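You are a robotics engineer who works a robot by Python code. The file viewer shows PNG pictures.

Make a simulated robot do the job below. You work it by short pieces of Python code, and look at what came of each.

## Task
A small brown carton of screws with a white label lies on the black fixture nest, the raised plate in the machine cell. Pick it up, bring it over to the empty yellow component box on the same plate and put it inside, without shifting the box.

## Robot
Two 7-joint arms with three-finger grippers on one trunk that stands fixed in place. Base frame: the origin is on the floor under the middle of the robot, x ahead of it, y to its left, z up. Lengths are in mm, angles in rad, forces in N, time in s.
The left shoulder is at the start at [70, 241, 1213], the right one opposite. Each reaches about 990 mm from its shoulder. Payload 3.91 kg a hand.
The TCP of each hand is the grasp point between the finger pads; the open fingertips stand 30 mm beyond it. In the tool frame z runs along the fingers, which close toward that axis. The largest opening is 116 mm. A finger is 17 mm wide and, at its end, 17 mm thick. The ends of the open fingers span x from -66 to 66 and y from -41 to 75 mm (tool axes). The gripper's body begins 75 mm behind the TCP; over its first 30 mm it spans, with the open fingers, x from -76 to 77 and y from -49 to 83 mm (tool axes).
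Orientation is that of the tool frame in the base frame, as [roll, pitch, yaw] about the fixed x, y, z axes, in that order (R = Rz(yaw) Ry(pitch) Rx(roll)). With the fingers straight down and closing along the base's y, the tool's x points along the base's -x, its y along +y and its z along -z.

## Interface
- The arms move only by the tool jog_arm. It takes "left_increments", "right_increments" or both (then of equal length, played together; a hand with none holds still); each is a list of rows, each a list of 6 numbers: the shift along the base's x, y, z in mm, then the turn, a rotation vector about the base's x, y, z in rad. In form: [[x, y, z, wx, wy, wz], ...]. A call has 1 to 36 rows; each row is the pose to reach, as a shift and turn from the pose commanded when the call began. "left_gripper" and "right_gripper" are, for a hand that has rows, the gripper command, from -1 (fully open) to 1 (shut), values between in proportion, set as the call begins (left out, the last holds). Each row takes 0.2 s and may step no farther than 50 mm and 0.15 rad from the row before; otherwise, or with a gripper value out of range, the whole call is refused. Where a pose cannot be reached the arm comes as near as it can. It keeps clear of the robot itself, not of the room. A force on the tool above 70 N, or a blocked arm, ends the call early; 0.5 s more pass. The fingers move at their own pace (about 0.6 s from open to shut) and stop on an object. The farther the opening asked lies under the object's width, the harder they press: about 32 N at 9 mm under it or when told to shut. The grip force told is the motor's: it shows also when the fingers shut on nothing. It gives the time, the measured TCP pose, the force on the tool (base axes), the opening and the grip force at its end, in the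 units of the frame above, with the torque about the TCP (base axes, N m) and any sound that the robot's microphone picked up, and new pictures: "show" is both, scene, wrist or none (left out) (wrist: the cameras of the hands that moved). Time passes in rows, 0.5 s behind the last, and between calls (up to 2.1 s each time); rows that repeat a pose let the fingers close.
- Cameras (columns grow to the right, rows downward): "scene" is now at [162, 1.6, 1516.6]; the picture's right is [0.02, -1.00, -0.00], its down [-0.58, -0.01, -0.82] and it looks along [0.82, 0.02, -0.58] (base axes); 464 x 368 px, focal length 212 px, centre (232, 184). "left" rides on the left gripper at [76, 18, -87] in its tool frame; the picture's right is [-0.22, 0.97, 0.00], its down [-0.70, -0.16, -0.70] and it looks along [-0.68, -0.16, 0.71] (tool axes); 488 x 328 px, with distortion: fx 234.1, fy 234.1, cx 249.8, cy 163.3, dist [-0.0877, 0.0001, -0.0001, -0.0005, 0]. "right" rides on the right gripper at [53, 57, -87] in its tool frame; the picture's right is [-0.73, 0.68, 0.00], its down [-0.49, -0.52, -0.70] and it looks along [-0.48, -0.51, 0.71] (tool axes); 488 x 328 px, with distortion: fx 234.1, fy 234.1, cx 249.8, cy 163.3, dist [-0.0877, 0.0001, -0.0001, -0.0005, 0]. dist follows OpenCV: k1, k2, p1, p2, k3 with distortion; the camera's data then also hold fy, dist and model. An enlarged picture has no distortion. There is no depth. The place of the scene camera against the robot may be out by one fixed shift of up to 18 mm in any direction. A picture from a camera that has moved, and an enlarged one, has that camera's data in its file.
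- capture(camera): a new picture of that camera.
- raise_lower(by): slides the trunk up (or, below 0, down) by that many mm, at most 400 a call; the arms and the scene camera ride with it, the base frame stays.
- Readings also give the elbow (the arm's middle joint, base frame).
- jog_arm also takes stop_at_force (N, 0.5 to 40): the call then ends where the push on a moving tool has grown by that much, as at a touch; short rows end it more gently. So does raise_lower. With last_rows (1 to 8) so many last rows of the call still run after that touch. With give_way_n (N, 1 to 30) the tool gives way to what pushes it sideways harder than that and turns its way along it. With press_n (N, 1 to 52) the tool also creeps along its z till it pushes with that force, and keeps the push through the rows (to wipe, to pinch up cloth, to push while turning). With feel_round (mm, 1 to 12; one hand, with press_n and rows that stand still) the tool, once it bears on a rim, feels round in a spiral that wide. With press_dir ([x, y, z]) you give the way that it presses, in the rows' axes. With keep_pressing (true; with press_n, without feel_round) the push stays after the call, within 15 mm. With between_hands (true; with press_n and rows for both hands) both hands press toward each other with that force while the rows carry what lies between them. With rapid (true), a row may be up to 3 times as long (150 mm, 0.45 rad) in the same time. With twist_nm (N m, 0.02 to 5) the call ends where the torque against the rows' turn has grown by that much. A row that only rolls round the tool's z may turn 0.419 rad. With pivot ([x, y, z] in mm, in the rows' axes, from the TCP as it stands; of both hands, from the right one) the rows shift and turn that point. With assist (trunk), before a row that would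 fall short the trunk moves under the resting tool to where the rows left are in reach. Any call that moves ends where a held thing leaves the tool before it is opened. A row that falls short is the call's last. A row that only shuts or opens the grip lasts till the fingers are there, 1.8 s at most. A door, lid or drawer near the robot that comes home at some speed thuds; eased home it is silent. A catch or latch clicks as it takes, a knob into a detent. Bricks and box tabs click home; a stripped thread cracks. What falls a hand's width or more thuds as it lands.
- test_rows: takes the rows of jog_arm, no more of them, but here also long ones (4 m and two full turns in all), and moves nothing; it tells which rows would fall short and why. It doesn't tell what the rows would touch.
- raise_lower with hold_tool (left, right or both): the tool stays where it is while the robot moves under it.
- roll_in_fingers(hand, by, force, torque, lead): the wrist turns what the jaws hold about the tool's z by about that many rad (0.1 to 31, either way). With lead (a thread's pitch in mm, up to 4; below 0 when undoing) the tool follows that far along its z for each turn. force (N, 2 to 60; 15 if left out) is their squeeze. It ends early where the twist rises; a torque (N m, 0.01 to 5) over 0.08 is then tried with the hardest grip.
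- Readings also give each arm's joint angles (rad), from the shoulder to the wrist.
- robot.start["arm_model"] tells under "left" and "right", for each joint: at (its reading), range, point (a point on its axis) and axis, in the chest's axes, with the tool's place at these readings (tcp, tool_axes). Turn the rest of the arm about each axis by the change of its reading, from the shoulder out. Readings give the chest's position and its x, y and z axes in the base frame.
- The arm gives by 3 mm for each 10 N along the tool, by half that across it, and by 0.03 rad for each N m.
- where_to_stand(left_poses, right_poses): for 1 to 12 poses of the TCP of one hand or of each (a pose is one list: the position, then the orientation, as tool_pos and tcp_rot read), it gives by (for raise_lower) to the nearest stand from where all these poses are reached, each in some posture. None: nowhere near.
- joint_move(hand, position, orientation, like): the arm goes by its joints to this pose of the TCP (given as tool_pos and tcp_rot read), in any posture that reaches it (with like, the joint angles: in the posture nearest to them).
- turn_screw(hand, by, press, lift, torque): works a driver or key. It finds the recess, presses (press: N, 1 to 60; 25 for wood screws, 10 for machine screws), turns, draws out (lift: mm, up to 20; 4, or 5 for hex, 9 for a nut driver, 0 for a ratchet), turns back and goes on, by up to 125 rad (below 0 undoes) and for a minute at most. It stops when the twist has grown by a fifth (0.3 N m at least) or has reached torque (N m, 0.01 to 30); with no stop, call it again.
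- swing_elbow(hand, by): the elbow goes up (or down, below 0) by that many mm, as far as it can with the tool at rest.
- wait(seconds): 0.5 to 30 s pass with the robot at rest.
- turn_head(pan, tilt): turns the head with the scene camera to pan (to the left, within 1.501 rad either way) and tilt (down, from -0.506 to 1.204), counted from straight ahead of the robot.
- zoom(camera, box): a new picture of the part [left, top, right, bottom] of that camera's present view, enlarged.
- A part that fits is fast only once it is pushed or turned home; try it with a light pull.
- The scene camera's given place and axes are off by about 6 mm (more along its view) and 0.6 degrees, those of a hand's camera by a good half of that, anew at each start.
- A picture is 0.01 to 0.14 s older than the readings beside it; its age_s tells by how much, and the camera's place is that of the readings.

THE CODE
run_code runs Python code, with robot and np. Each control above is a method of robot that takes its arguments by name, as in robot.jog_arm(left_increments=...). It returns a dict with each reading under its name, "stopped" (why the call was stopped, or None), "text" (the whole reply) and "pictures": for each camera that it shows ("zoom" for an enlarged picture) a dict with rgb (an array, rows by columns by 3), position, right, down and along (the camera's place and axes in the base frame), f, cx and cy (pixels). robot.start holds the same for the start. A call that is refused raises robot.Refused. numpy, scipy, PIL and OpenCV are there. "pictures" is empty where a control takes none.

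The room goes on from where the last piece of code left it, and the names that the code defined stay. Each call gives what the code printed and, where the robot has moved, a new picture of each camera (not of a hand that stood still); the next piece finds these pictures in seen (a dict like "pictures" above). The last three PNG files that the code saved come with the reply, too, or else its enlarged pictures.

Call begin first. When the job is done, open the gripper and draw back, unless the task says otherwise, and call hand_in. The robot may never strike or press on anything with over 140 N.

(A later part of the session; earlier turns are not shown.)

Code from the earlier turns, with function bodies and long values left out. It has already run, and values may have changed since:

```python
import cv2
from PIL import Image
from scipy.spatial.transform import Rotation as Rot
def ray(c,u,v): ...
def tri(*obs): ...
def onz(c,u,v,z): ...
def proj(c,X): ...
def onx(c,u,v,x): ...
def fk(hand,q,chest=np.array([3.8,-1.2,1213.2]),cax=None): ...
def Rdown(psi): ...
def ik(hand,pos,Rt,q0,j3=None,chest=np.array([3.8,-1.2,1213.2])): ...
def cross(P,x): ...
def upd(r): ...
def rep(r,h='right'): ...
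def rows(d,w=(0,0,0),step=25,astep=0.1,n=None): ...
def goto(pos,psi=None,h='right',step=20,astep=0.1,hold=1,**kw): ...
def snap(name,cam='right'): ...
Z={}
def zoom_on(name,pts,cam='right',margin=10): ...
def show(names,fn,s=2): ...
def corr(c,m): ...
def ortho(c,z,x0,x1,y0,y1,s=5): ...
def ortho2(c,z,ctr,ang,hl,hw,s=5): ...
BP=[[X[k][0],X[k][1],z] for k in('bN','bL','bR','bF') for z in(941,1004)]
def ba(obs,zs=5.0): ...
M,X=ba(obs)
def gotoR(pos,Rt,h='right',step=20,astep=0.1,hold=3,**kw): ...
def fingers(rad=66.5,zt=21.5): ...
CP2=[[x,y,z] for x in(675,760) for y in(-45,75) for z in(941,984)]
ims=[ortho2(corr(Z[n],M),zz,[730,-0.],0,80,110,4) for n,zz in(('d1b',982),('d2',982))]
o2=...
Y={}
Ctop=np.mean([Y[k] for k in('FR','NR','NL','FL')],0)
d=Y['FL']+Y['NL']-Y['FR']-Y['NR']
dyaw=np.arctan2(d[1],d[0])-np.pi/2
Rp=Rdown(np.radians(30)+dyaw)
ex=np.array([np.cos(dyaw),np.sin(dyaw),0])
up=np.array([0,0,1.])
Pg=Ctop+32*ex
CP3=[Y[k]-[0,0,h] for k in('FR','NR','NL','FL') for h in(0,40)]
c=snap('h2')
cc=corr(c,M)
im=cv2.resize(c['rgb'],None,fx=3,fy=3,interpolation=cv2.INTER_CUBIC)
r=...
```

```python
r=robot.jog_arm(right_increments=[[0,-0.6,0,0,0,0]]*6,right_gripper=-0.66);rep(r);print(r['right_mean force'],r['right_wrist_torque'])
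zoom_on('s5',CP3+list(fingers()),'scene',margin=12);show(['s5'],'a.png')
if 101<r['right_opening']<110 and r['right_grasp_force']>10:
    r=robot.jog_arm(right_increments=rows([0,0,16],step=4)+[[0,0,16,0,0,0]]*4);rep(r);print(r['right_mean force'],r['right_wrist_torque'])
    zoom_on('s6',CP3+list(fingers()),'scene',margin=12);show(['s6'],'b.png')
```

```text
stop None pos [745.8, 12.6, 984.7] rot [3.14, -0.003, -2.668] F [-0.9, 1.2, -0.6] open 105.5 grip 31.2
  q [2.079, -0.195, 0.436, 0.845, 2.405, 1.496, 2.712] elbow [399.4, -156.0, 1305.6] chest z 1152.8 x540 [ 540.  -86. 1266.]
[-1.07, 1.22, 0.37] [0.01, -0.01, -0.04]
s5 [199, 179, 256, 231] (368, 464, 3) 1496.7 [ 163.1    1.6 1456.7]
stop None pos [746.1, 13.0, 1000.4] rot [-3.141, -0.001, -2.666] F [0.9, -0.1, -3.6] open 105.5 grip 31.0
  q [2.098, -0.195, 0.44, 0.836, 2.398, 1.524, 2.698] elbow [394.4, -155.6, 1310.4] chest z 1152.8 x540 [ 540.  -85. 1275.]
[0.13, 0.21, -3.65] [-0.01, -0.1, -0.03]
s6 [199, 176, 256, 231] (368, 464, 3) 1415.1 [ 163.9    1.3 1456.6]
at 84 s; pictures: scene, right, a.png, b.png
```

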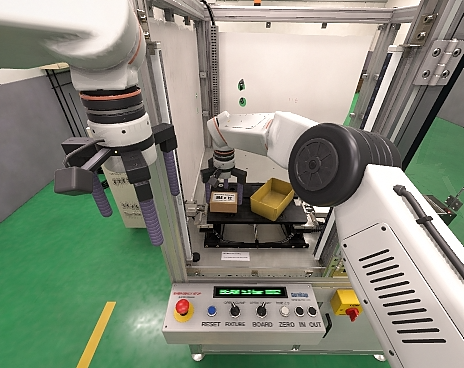

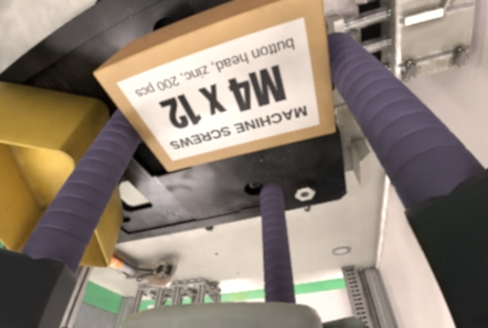

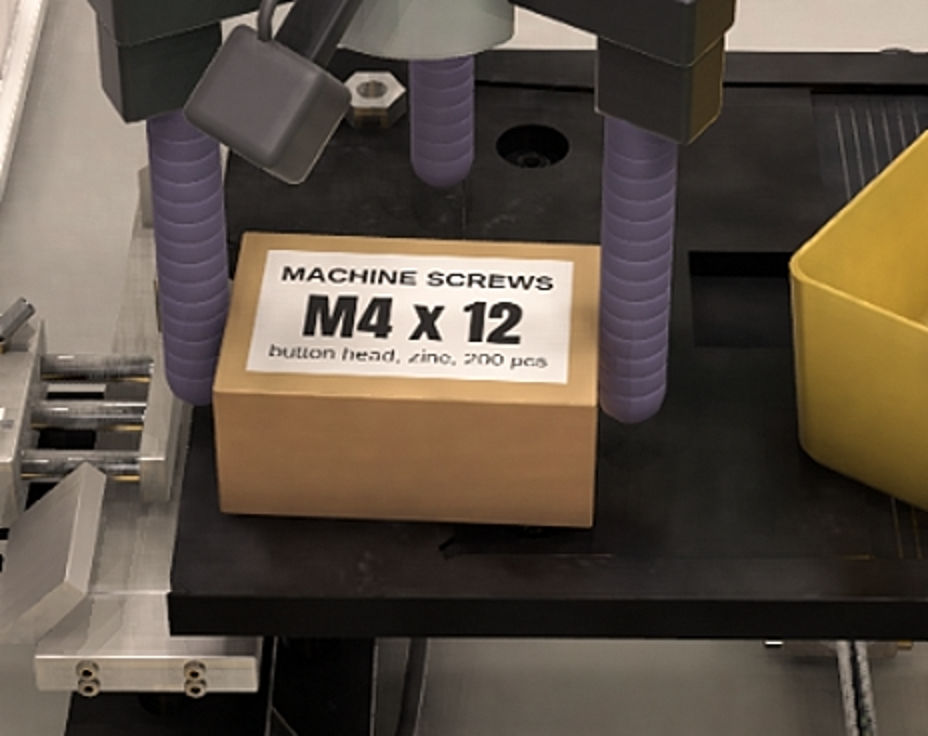

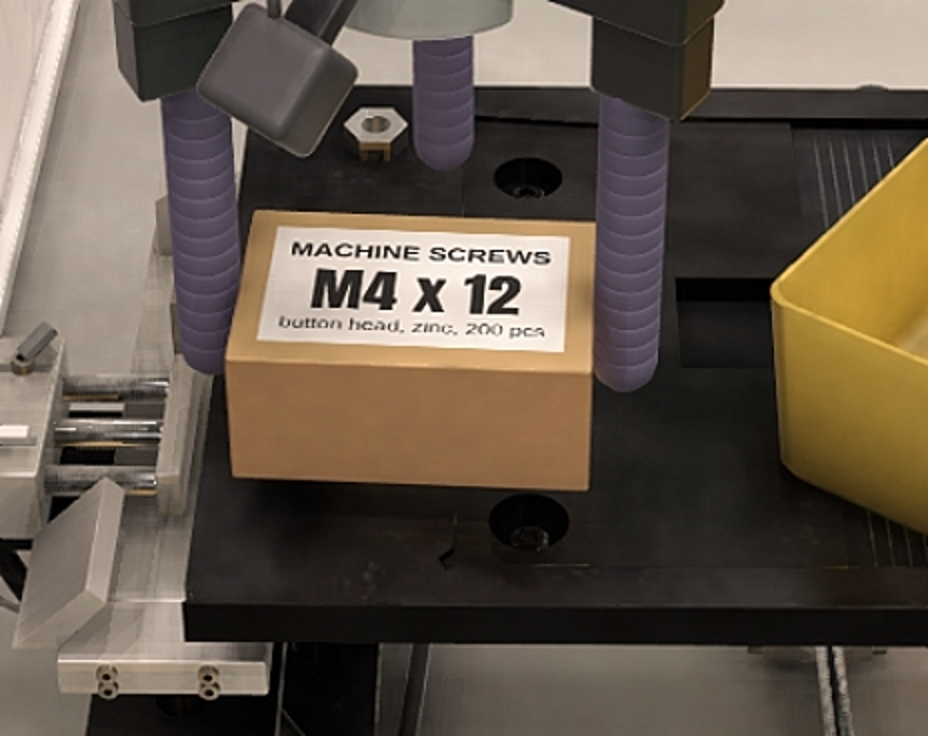

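```python
r=gotoR([746,12,1075],Rp,step=10,hold=1)
r=gotoR([735,-70,1075],Rdown(1.0),step=10,astep=0.06)
r=robot.swing_elbow(hand='right',by=30);rep(r)
BC=np.array([747.2,-161.9]);BA=np.radians(-36.9)
c=snap('t1');Image.fromarray(ortho2(corr(c,M),1000,BC,BA,100,70,4)).save('a.png')
zoom_on('s7',BP+list(fingers()),'scene',margin=15);show(['s7'],'b.png')
```

```text
stop None pos [745.8, 12.7, 1076.5] rot [-3.141, -0.001, -2.666] F [1.2, 0.5, -4.3] open 105.5 grip 30.8
  q [2.159, -0.202, 0.445, 0.744, 2.354, 1.712, 2.599] elbow [387.1, -153.5, 1325.6] chest z 1152.8 x540 [ 540.  -81. 1317.]
stop None pos [735.1, -72.6, 1073.5] rot [3.141, 0.0, -2.145] F [0.4, -0.3, -3.6] open 105.5 grip 31.3
  q [2.258, -0.007, 0.492, 1.011, 2.297, 1.576, 2.108] elbow [372.4, -223.3, 1367.1] chest z 1153.8 x540 [ 540. -152. 1336.]
stop None pos [734.9, -72.3, 1073.4] rot [3.137, 0.003, -2.148] F [0.7, -0.1, -3.7] open 105.5 grip 31.3
  q [2.285, -0.061, 0.386, 1.011, 2.428, 1.553, 2.061] elbow [367.9, -204.5, 1371.5] chest z 1152.9 x540 [ 540. -141. 1338.]
s7 [228, 159, 314, 240] (368, 464, 3) 960.9 [ 163.5    1.3 1456.8]
at 89 s; pictures: scene, right, a.png, b.png
```

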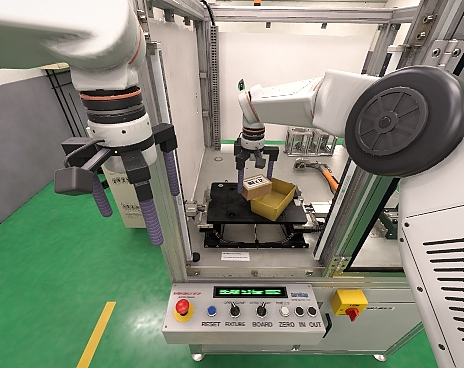

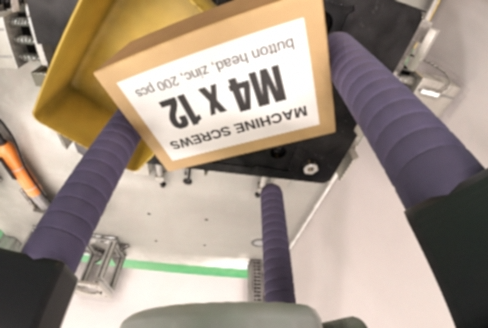

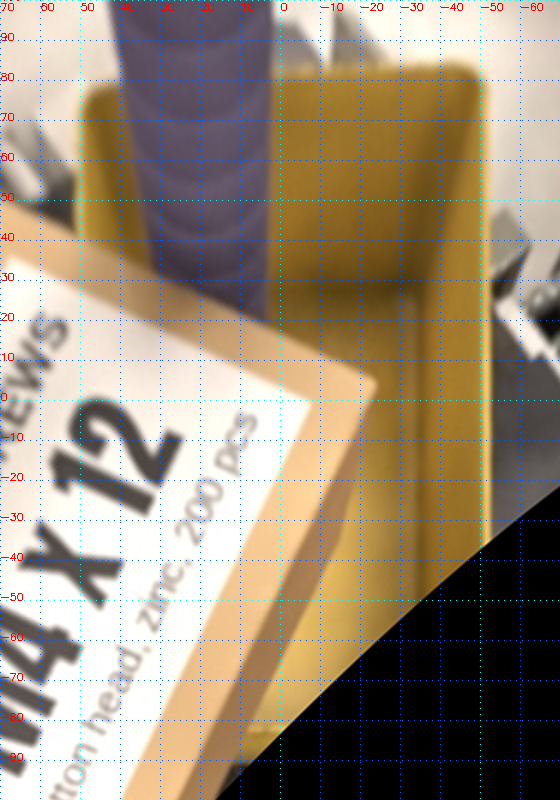

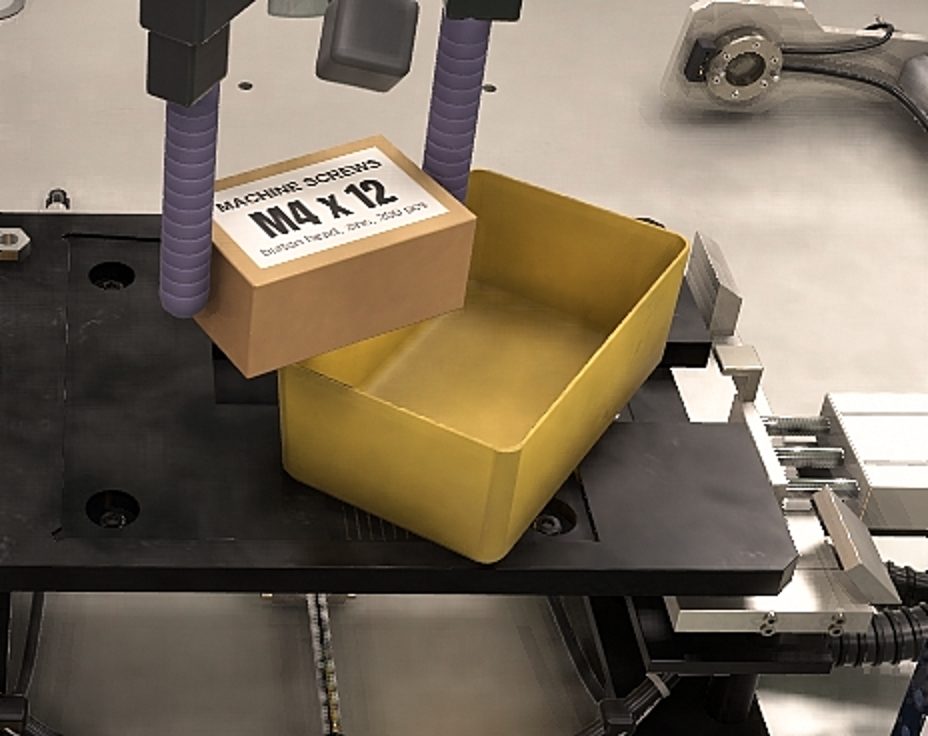

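```python
r=robot.swing_elbow(hand='right',by=30);rep(r)
u=np.array([np.cos(BA),np.sin(BA),0]);v=np.array([-np.sin(BA),np.cos(BA),0])
n=np.array([0,0,1.])+0.036*v+0.01*u;n/=np.linalg.norm(n)
tl=Rot.from_rotvec(np.cross([0,0,1.],n)).as_matrix()
Rb=tl@Rdown(BA+np.radians(120))
Prim=np.array([BC[0],BC[1],1000.5])+32*(tl@v)
r=gotoR(Prim+n*68,Rb,step=8,astep=0.05,stop_at_force=8)
print(fingers(61.3),r['right_mean force'])
c=snap('t2');Image.fromarray(ortho2(corr(c,M),1000,BC,BA,100,70,4)).save('a.png')
zoom_on('s8',BP+list(fingers()),'scene',margin=15);show(['s8'],'b.png')
zoom_on('l8',BP+list(fingers()),'left',margin=15);show(['l8'],'c.png')
```

```text
stop None pos [735.1, -72.5, 1073.2] rot [3.138, 0.002, -2.146] F [0.1, 0.4, -3.9] open 105.5 grip 31.4
  q [2.285, -0.061, 0.387, 1.011, 2.428, 1.553, 2.061] elbow [367.9, -204.5, 1371.5] chest z 1152.9 x540 [ 540. -142. 1338.]
stop None pos [770.0, -133.4, 1068.5] rot [3.115, -0.026, -1.69] F [0.2, -0.8, -3.8] open 105.5 grip 30.4
  q [2.159, 0.002, 0.394, 0.81, 2.271, 1.716, 1.452] elbow [394.8, -231.6, 1333.4] chest z 1153.0 x540 [ 540. -191. 1319.]
[[ 708.53 -126.56 1048.64]
 [ 806.1   -84.86 1044.82]
 [ 793.47 -190.24 1047.58]] [0.14, -0.04, -3.74]
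s8 [238, 159, 314, 240] (368, 464, 3) 960.9 [ 164.     0.4 1456.7]
l8 [124, 150, 215, 253] (327, 488, 3) 715.2 [ 340.7  147.9 1318.5]
at 93 s; pictures: scene, right, a.png, b.png, c.png
```

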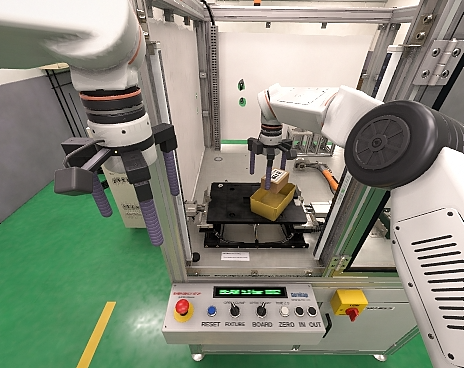

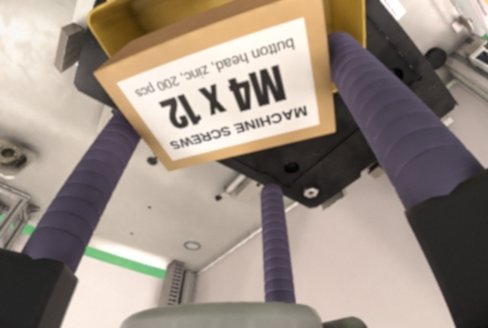

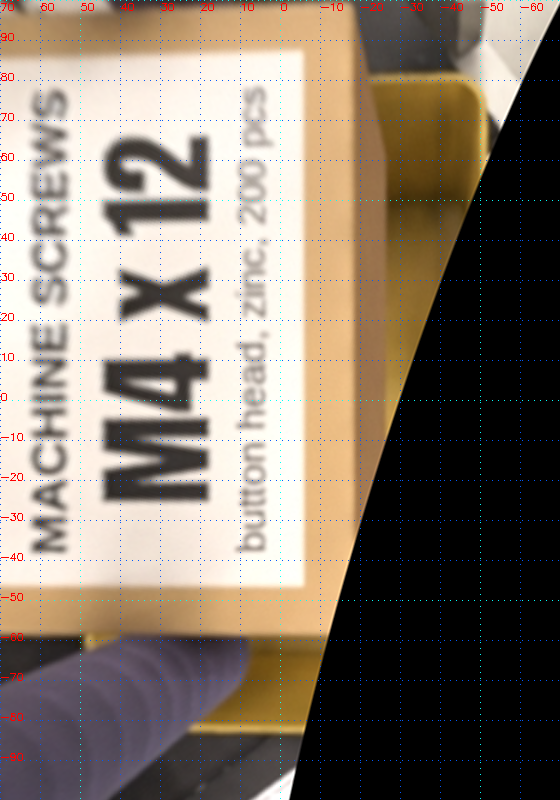

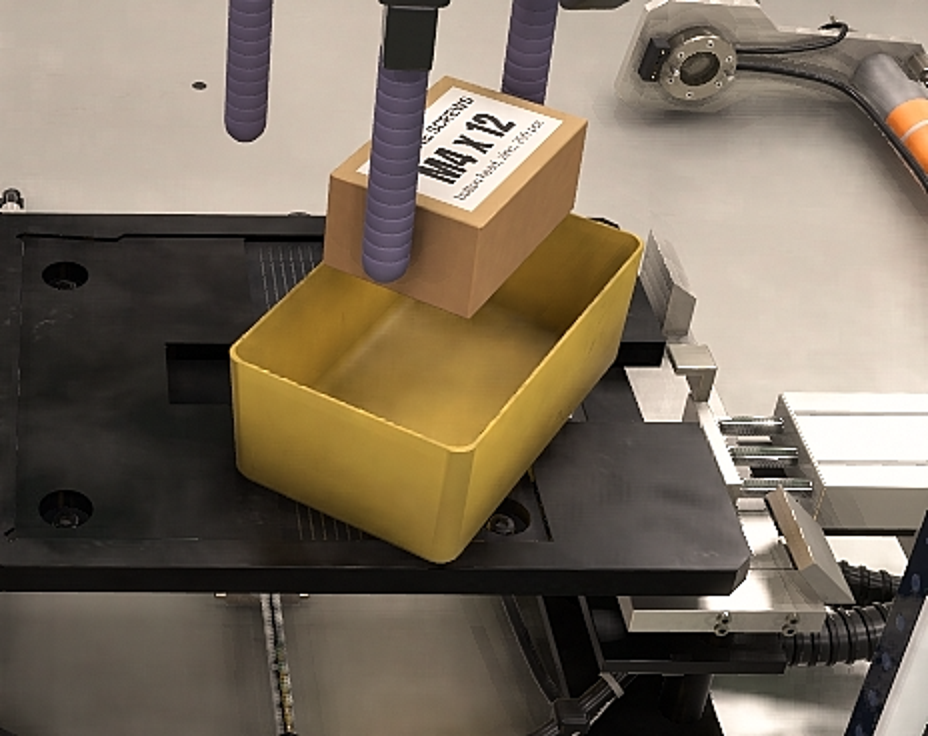

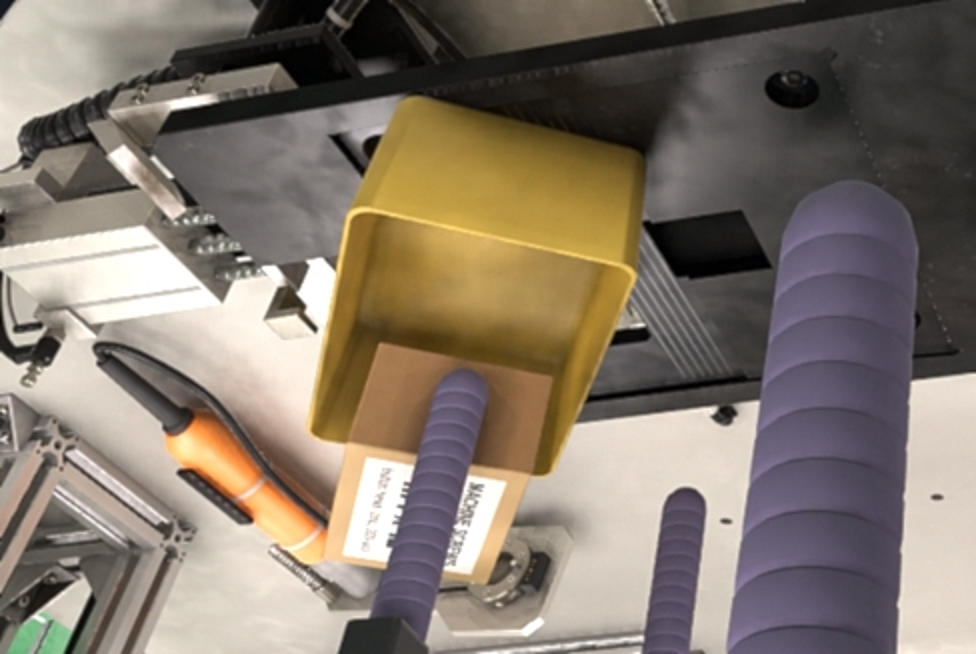

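```python
r=gotoR(Prim+n*25,Rb,step=6,stop_at_force=2.5)
if r['stopped'] is None:
    r=gotoR(Prim-n*5,Rb,step=5,stop_at_force=2.5)
print(fingers(61.3),r.get('right_mean force'))
zoom_on('s9',BP+list(fingers()),'scene',margin=15);show(['s9'],'b.png')
zoom_on('l9',BP+list(fingers()),'left',margin=15);show(['l9'],'c.png')
```

```text
stop None pos [764.7, -137.6, 1023.8] rot [3.115, -0.026, -1.69] F [0.2, -0.7, -4.2] open 105.5 grip 30.3
  q [2.14, 0.031, 0.414, 0.904, 2.281, 1.588, 1.534] elbow [399.4, -238.1, 1328.3] chest z 1153.0 x540 [ 540. -198. 1299.]
stop None pos [767.5, -136.3, 994.2] rot [3.115, -0.026, -1.69] F [0.3, 0.1, -3.6] open 105.5 grip 30.5
  q [2.105, 0.024, 0.403, 0.913, 2.306, 1.527, 1.562] elbow [405.2, -236.5, 1314.1] chest z 1152.6 x540 [ 540. -197. 1281.]
[[ 706.03 -129.46  974.34]
 [ 803.6   -87.76  970.52]
 [ 790.97 -193.14  973.28]] [-0.34, -0.09, -3.93]
s9 [238, 164, 314, 240] (368, 464, 3) 1024.1 [ 164.     0.5 1456.3]
l9 [124, 150, 218, 243] (327, 488, 3) 794.7 [ 340.6  147.9 1318.6]
at 98 s; pictures: scene, right, b.png, c.png
```

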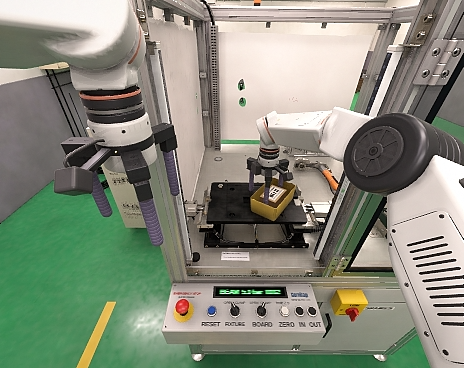

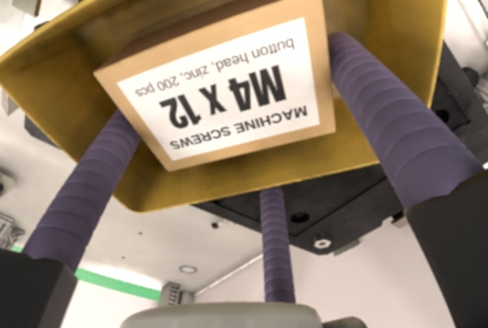

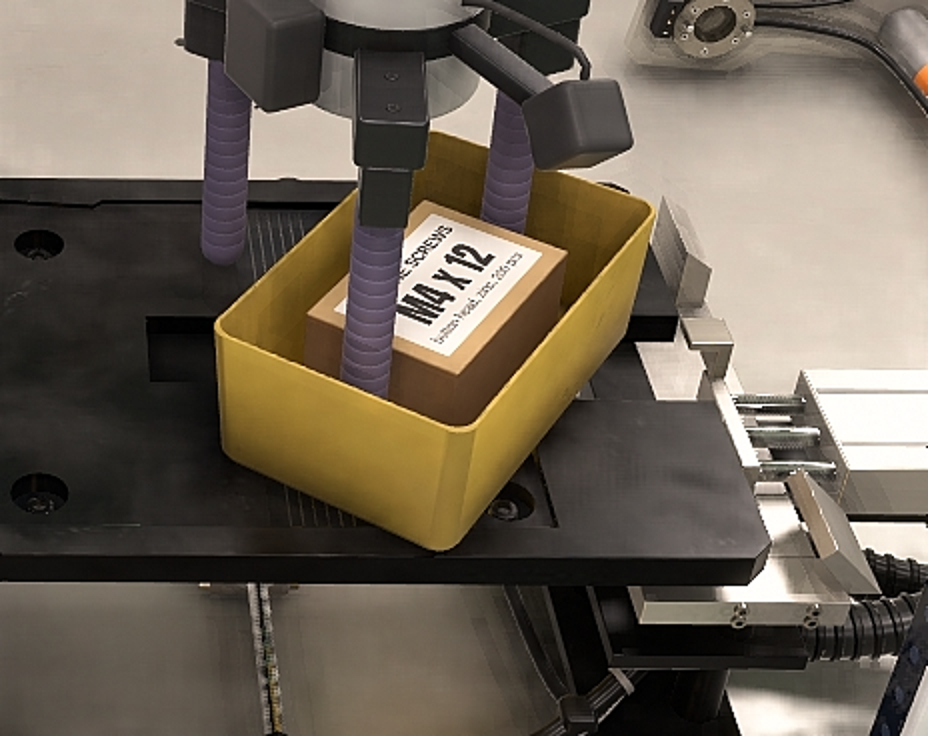

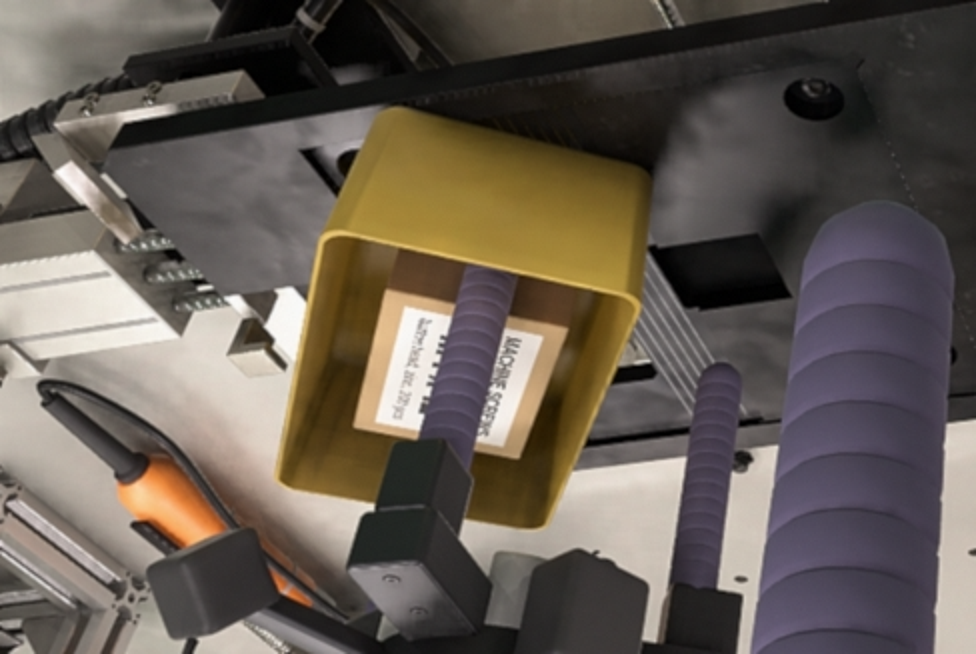

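```python
r=robot.jog_arm(right_increments=rows(-n*14,step=0.8),stop_at_force=3);rep(r)
r=robot.wait(seconds=0.6);rep(r);print(r['right_mean force'],r['right_wrist_torque'])
```

```text
stop stopped in row 11 (right hand): the force on the tool changed by as much as was asked; the commanded pose now lies on the row's line, as far along as the tool got pos [766.6, -135.6, 988.6] rot [3.117, -0.029, -1.688] F [0.3, 0.6, -2.3] open 105.5 grip 31.1
  q [2.101, 0.026, 0.405, 0.923, 2.304, 1.511, 1.573] elbow [403.3, -235.0, 1314.0] chest z 1152.6 x540 [ 540. -197. 1278.]
stop None pos [766.6, -135.7, 988.7] rot [3.115, -0.028, -1.69] F [-0.2, 0.9, -2.5] open 105.5 grip 31.6
  q [2.101, 0.028, 0.405, 0.923, 2.304, 1.511, 1.573] elbow [403.3, -235.0, 1314.0] chest z 1152.6 x540 [ 540. -198. 1278.]
[0.15, 0.49, -2.13] [0.03, -0.08, 0.02]
at 101 s; pictures: scene, right
```

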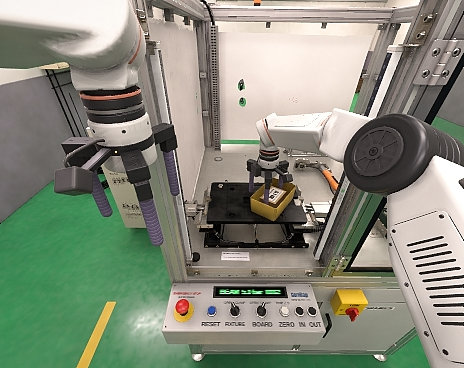

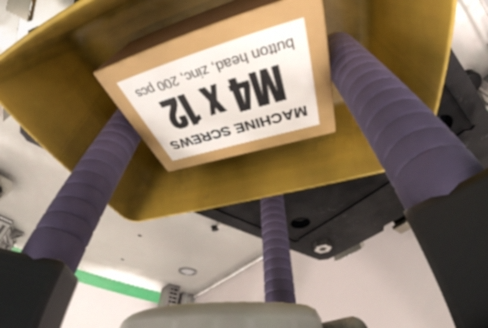

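```python
r=robot.jog_arm(right_increments=[list(-n*0.5)+[0,0,0],list(-n*1.0)+[0,0,0]]);rep(r)
r=robot.wait(seconds=0.6);print(r['right_mean force'],r['right_wrist_torque'])
if r['right_mean force'][2]>-1.0:
    r=robot.jog_arm(right_increments=[[0]*6]*5,right_gripper=-1);rep(r);print(r['right_mean force'])
zoom_on('s10',BP+list(fingers()),'scene',margin=15);show(['s10'],'b.png')
```

```text
stop None pos [766.5, -135.5, 988.3] rot [3.12, -0.031, -1.691] F [-1.4, -0.5, 0.1] open 105.5 grip 31.4
  q [2.101, 0.024, 0.403, 0.925, 2.302, 1.508, 1.578] elbow [403.6, -239.7, 1318.3] chest z 1152.7 x540 [ 540. -197. 1278.]
[0.41, -1.1, 1.03] [-0.17, -0.19, 0.02]
stop None pos [765.3, -133.4, 988.7] rot [3.118, -0.025, -1.689] F [-0.2, -0.5, 0.5] open 115.8 grip 0.1
  q [2.098, 0.024, 0.408, 0.918, 2.304, 1.511, 1.576] elbow [402.5, -237.0, 1312.0] chest z 1152.8 x540 [ 540. -196. 1278.]
[0.06, -0.05, -0.24]
s10 [238, 164, 314, 240] (368, 464, 3) 1024.1 [ 163.4    0.6 1456.4]
at 105 s; pictures: scene, right, b.png
```

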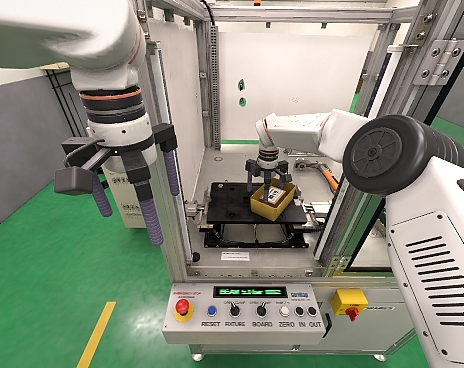

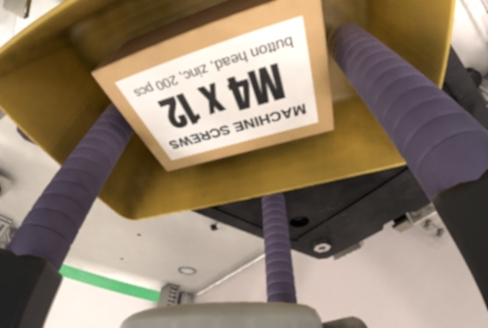

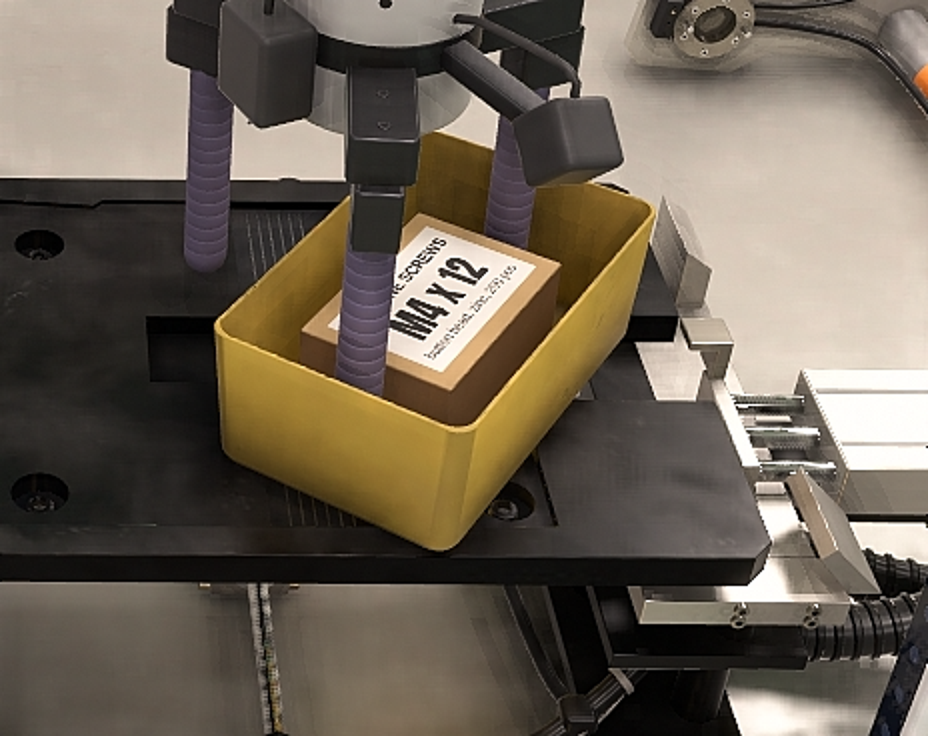

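```python
r=robot.jog_arm(right_increments=rows(n*85,step=5),stop_at_force=3);rep(r)
if r['stopped'] is None:
    r=gotoR([690,-125,1082],Rdown(1.0),step=12)
    zoom_on('e1',BP)
    Image.fromarray(np.hstack([ortho2(corr(Z[k],M),1000,BC,BA,100,70,4) for k in('b7','e1')])).save('a.png')
```

```text
stop None pos [768.7, -131.1, 1073.3] rot [3.119, -0.025, -1.689] F [0.2, 0.7, 0.1] open 115.8 grip 0.1
  q [2.162, 0.003, 0.41, 0.805, 2.255, 1.726, 1.456] elbow [392.1, -229.2, 1335.7] chest z 1152.8 x540 [ 540. -188. 1322.]
stop None pos [689.6, -125.8, 1079.8] rot [3.137, 0.001, -2.14] F [-0.3, -0.4, 0.0] open 115.8 grip 0.2
  q [2.436, 0.072, 0.391, 1.295, 2.41, 1.438, 2.105] elbow [335.0, -259.0, 1415.7] chest z 1152.6 x540 [ 540. -178. 1352.]
e1 [100, 2, 312, 206] (327, 488, 3) 344.6 [ 612.7 -139.6 1166.6]
at 111 s; pictures: scene, right, a.png
```

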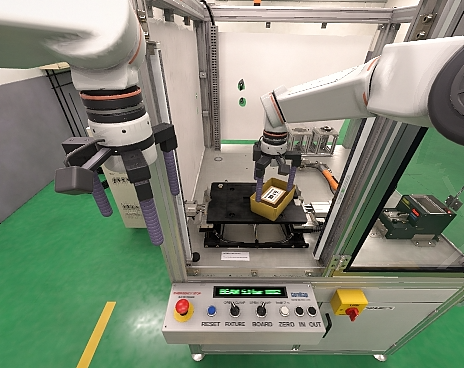

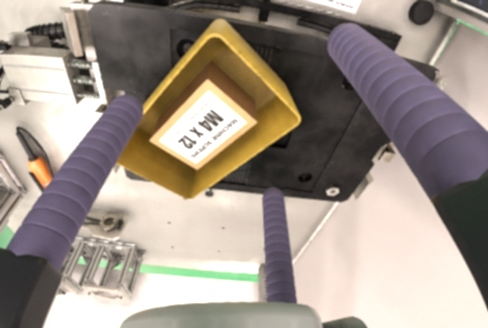

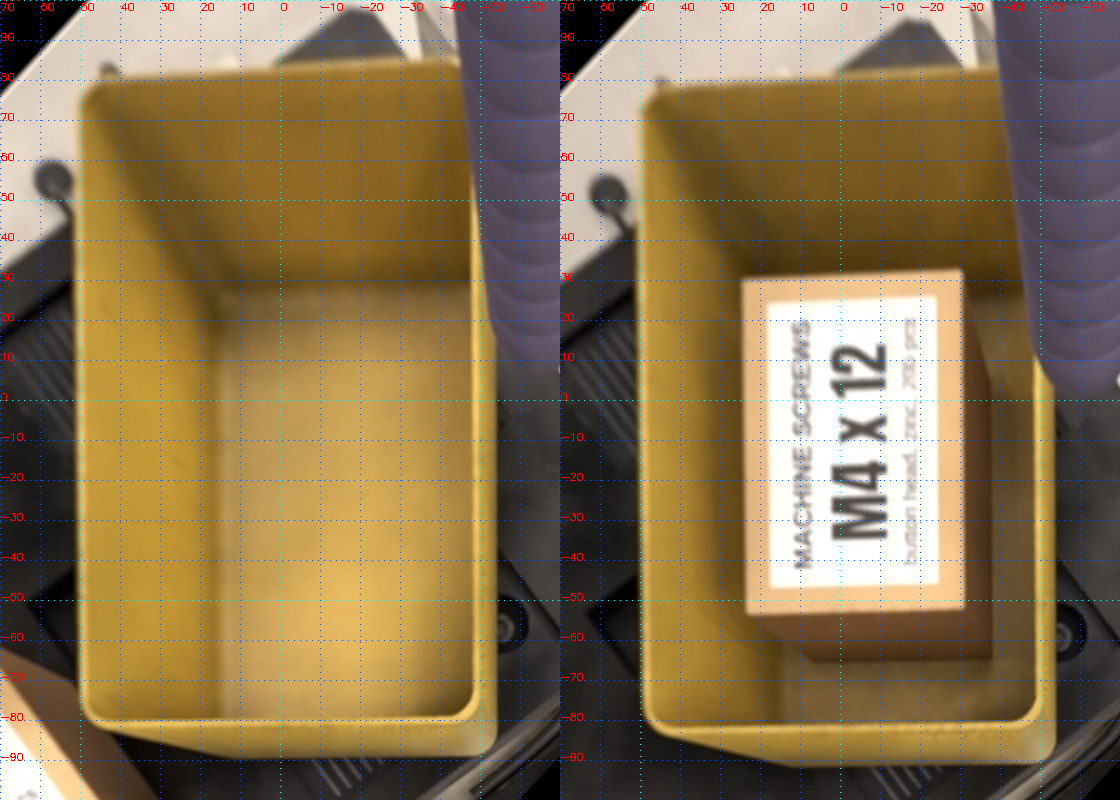

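```python
r=gotoR([620,-80,1110],Rdown(1.2),step=15,hold=0)
r=gotoR([520,-85,1130],Rdown(1.4),step=15,hold=0)
r=gotoR([425,-130,1170],Rdown(1.4),step=15)
r=robot.wait(seconds=2)
zoom_on('s11',BP+CP2,'scene',margin=20);show(['s11'],'a.png')
zoom_on('l11',BP+CP2,'left',margin=20);show(['l11'],'b.png')
z=robot.zoom(camera='scene',box=[160,270,380,350]);Z['p']=z['pictures']['zoom'];show(['p'],'c.png')
```

```text
stop None pos [620.8, -79.0, 1110.2] rot [-3.14, -0.001, -1.944] F [0.2, -0.1, -0.3] open 115.8 grip 0.0
  q [2.601, 0.072, 0.478, 1.51, 2.419, 1.396, 2.058] elbow [284.9, -253.4, 1453.7] chest z 1152.5 x540 [ 540. -118. 1365.]
stop None pos [519.6, -85.6, 1131.2] rot [-3.139, -0.002, -1.739] F [0.1, 0.1, 0.0] open 115.8 grip 0.0
  q [2.766, 0.269, 0.62, 1.834, 2.276, 1.388, 2.068] elbow [227.2, -318.5, 1478.7] chest z 1154.2 x540 None
stop None pos [425.0, -132.0, 1169.3] rot [3.137, -0.002, -1.74] F [-0.2, -0.1, -0.9] open 115.8 grip 0.0
  q [2.719, 0.703, 0.963, 2.079, 1.861, 1.745, 2.253] elbow [209.5, -460.6, 1418.4] chest z 1153.4 x540 None
s11 [188, 159, 319, 245] (368, 464, 3) 749.1 [ 161.6   -0.3 1456.9]
l11 [119, 135, 280, 249] (327, 488, 3) 645.9 [ 339.7  146.7 1317.8]
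at 119 s; pictures: scene, right, a.png, b.png, c.png
```

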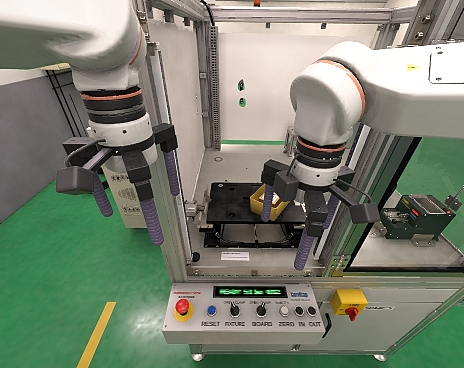

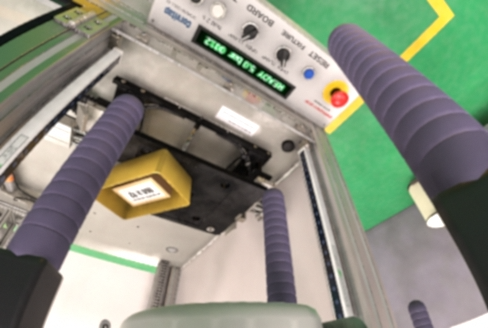

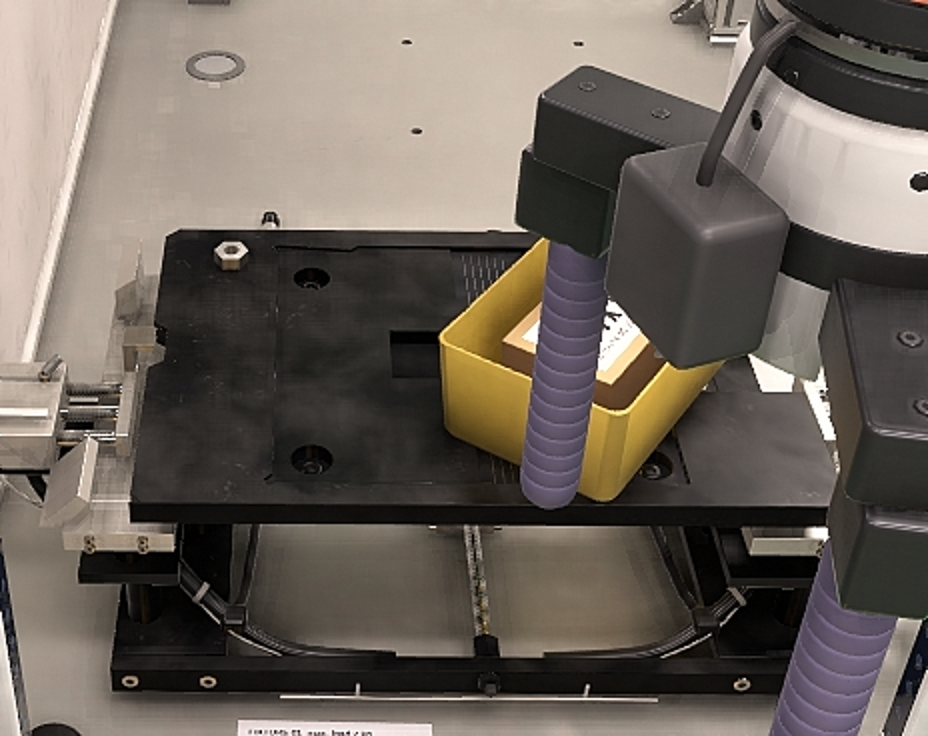

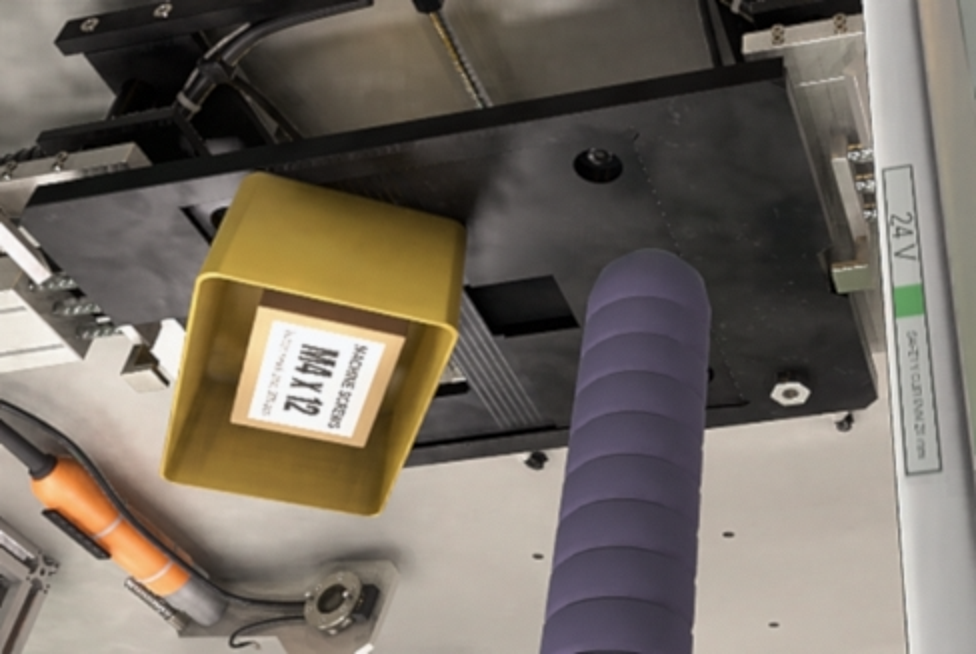

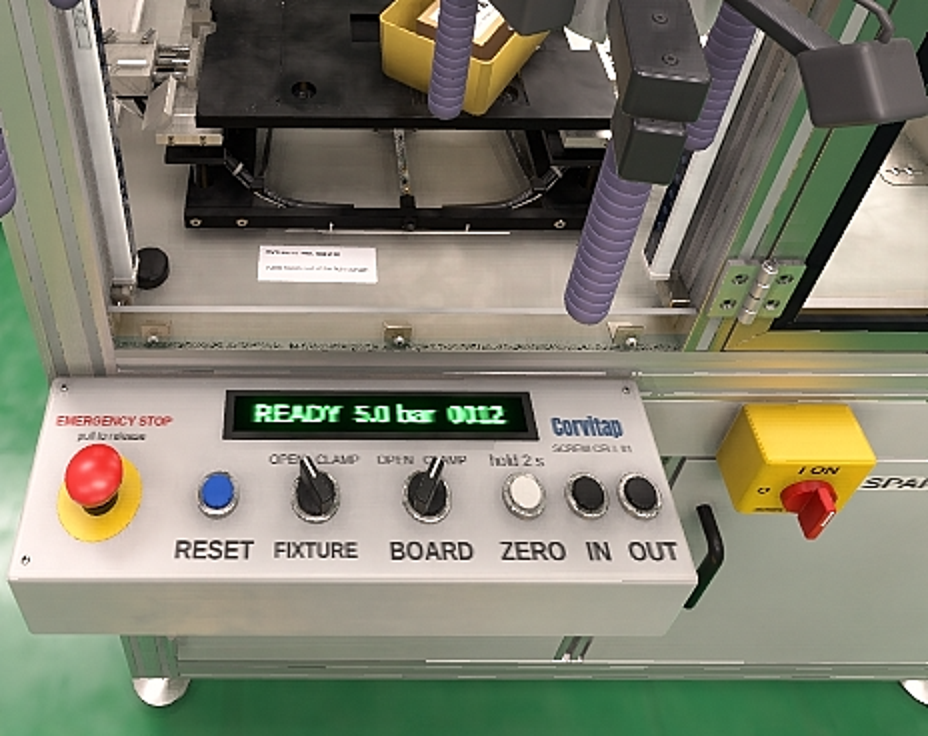

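Request:
hand_in()

```text
Handed in.
```

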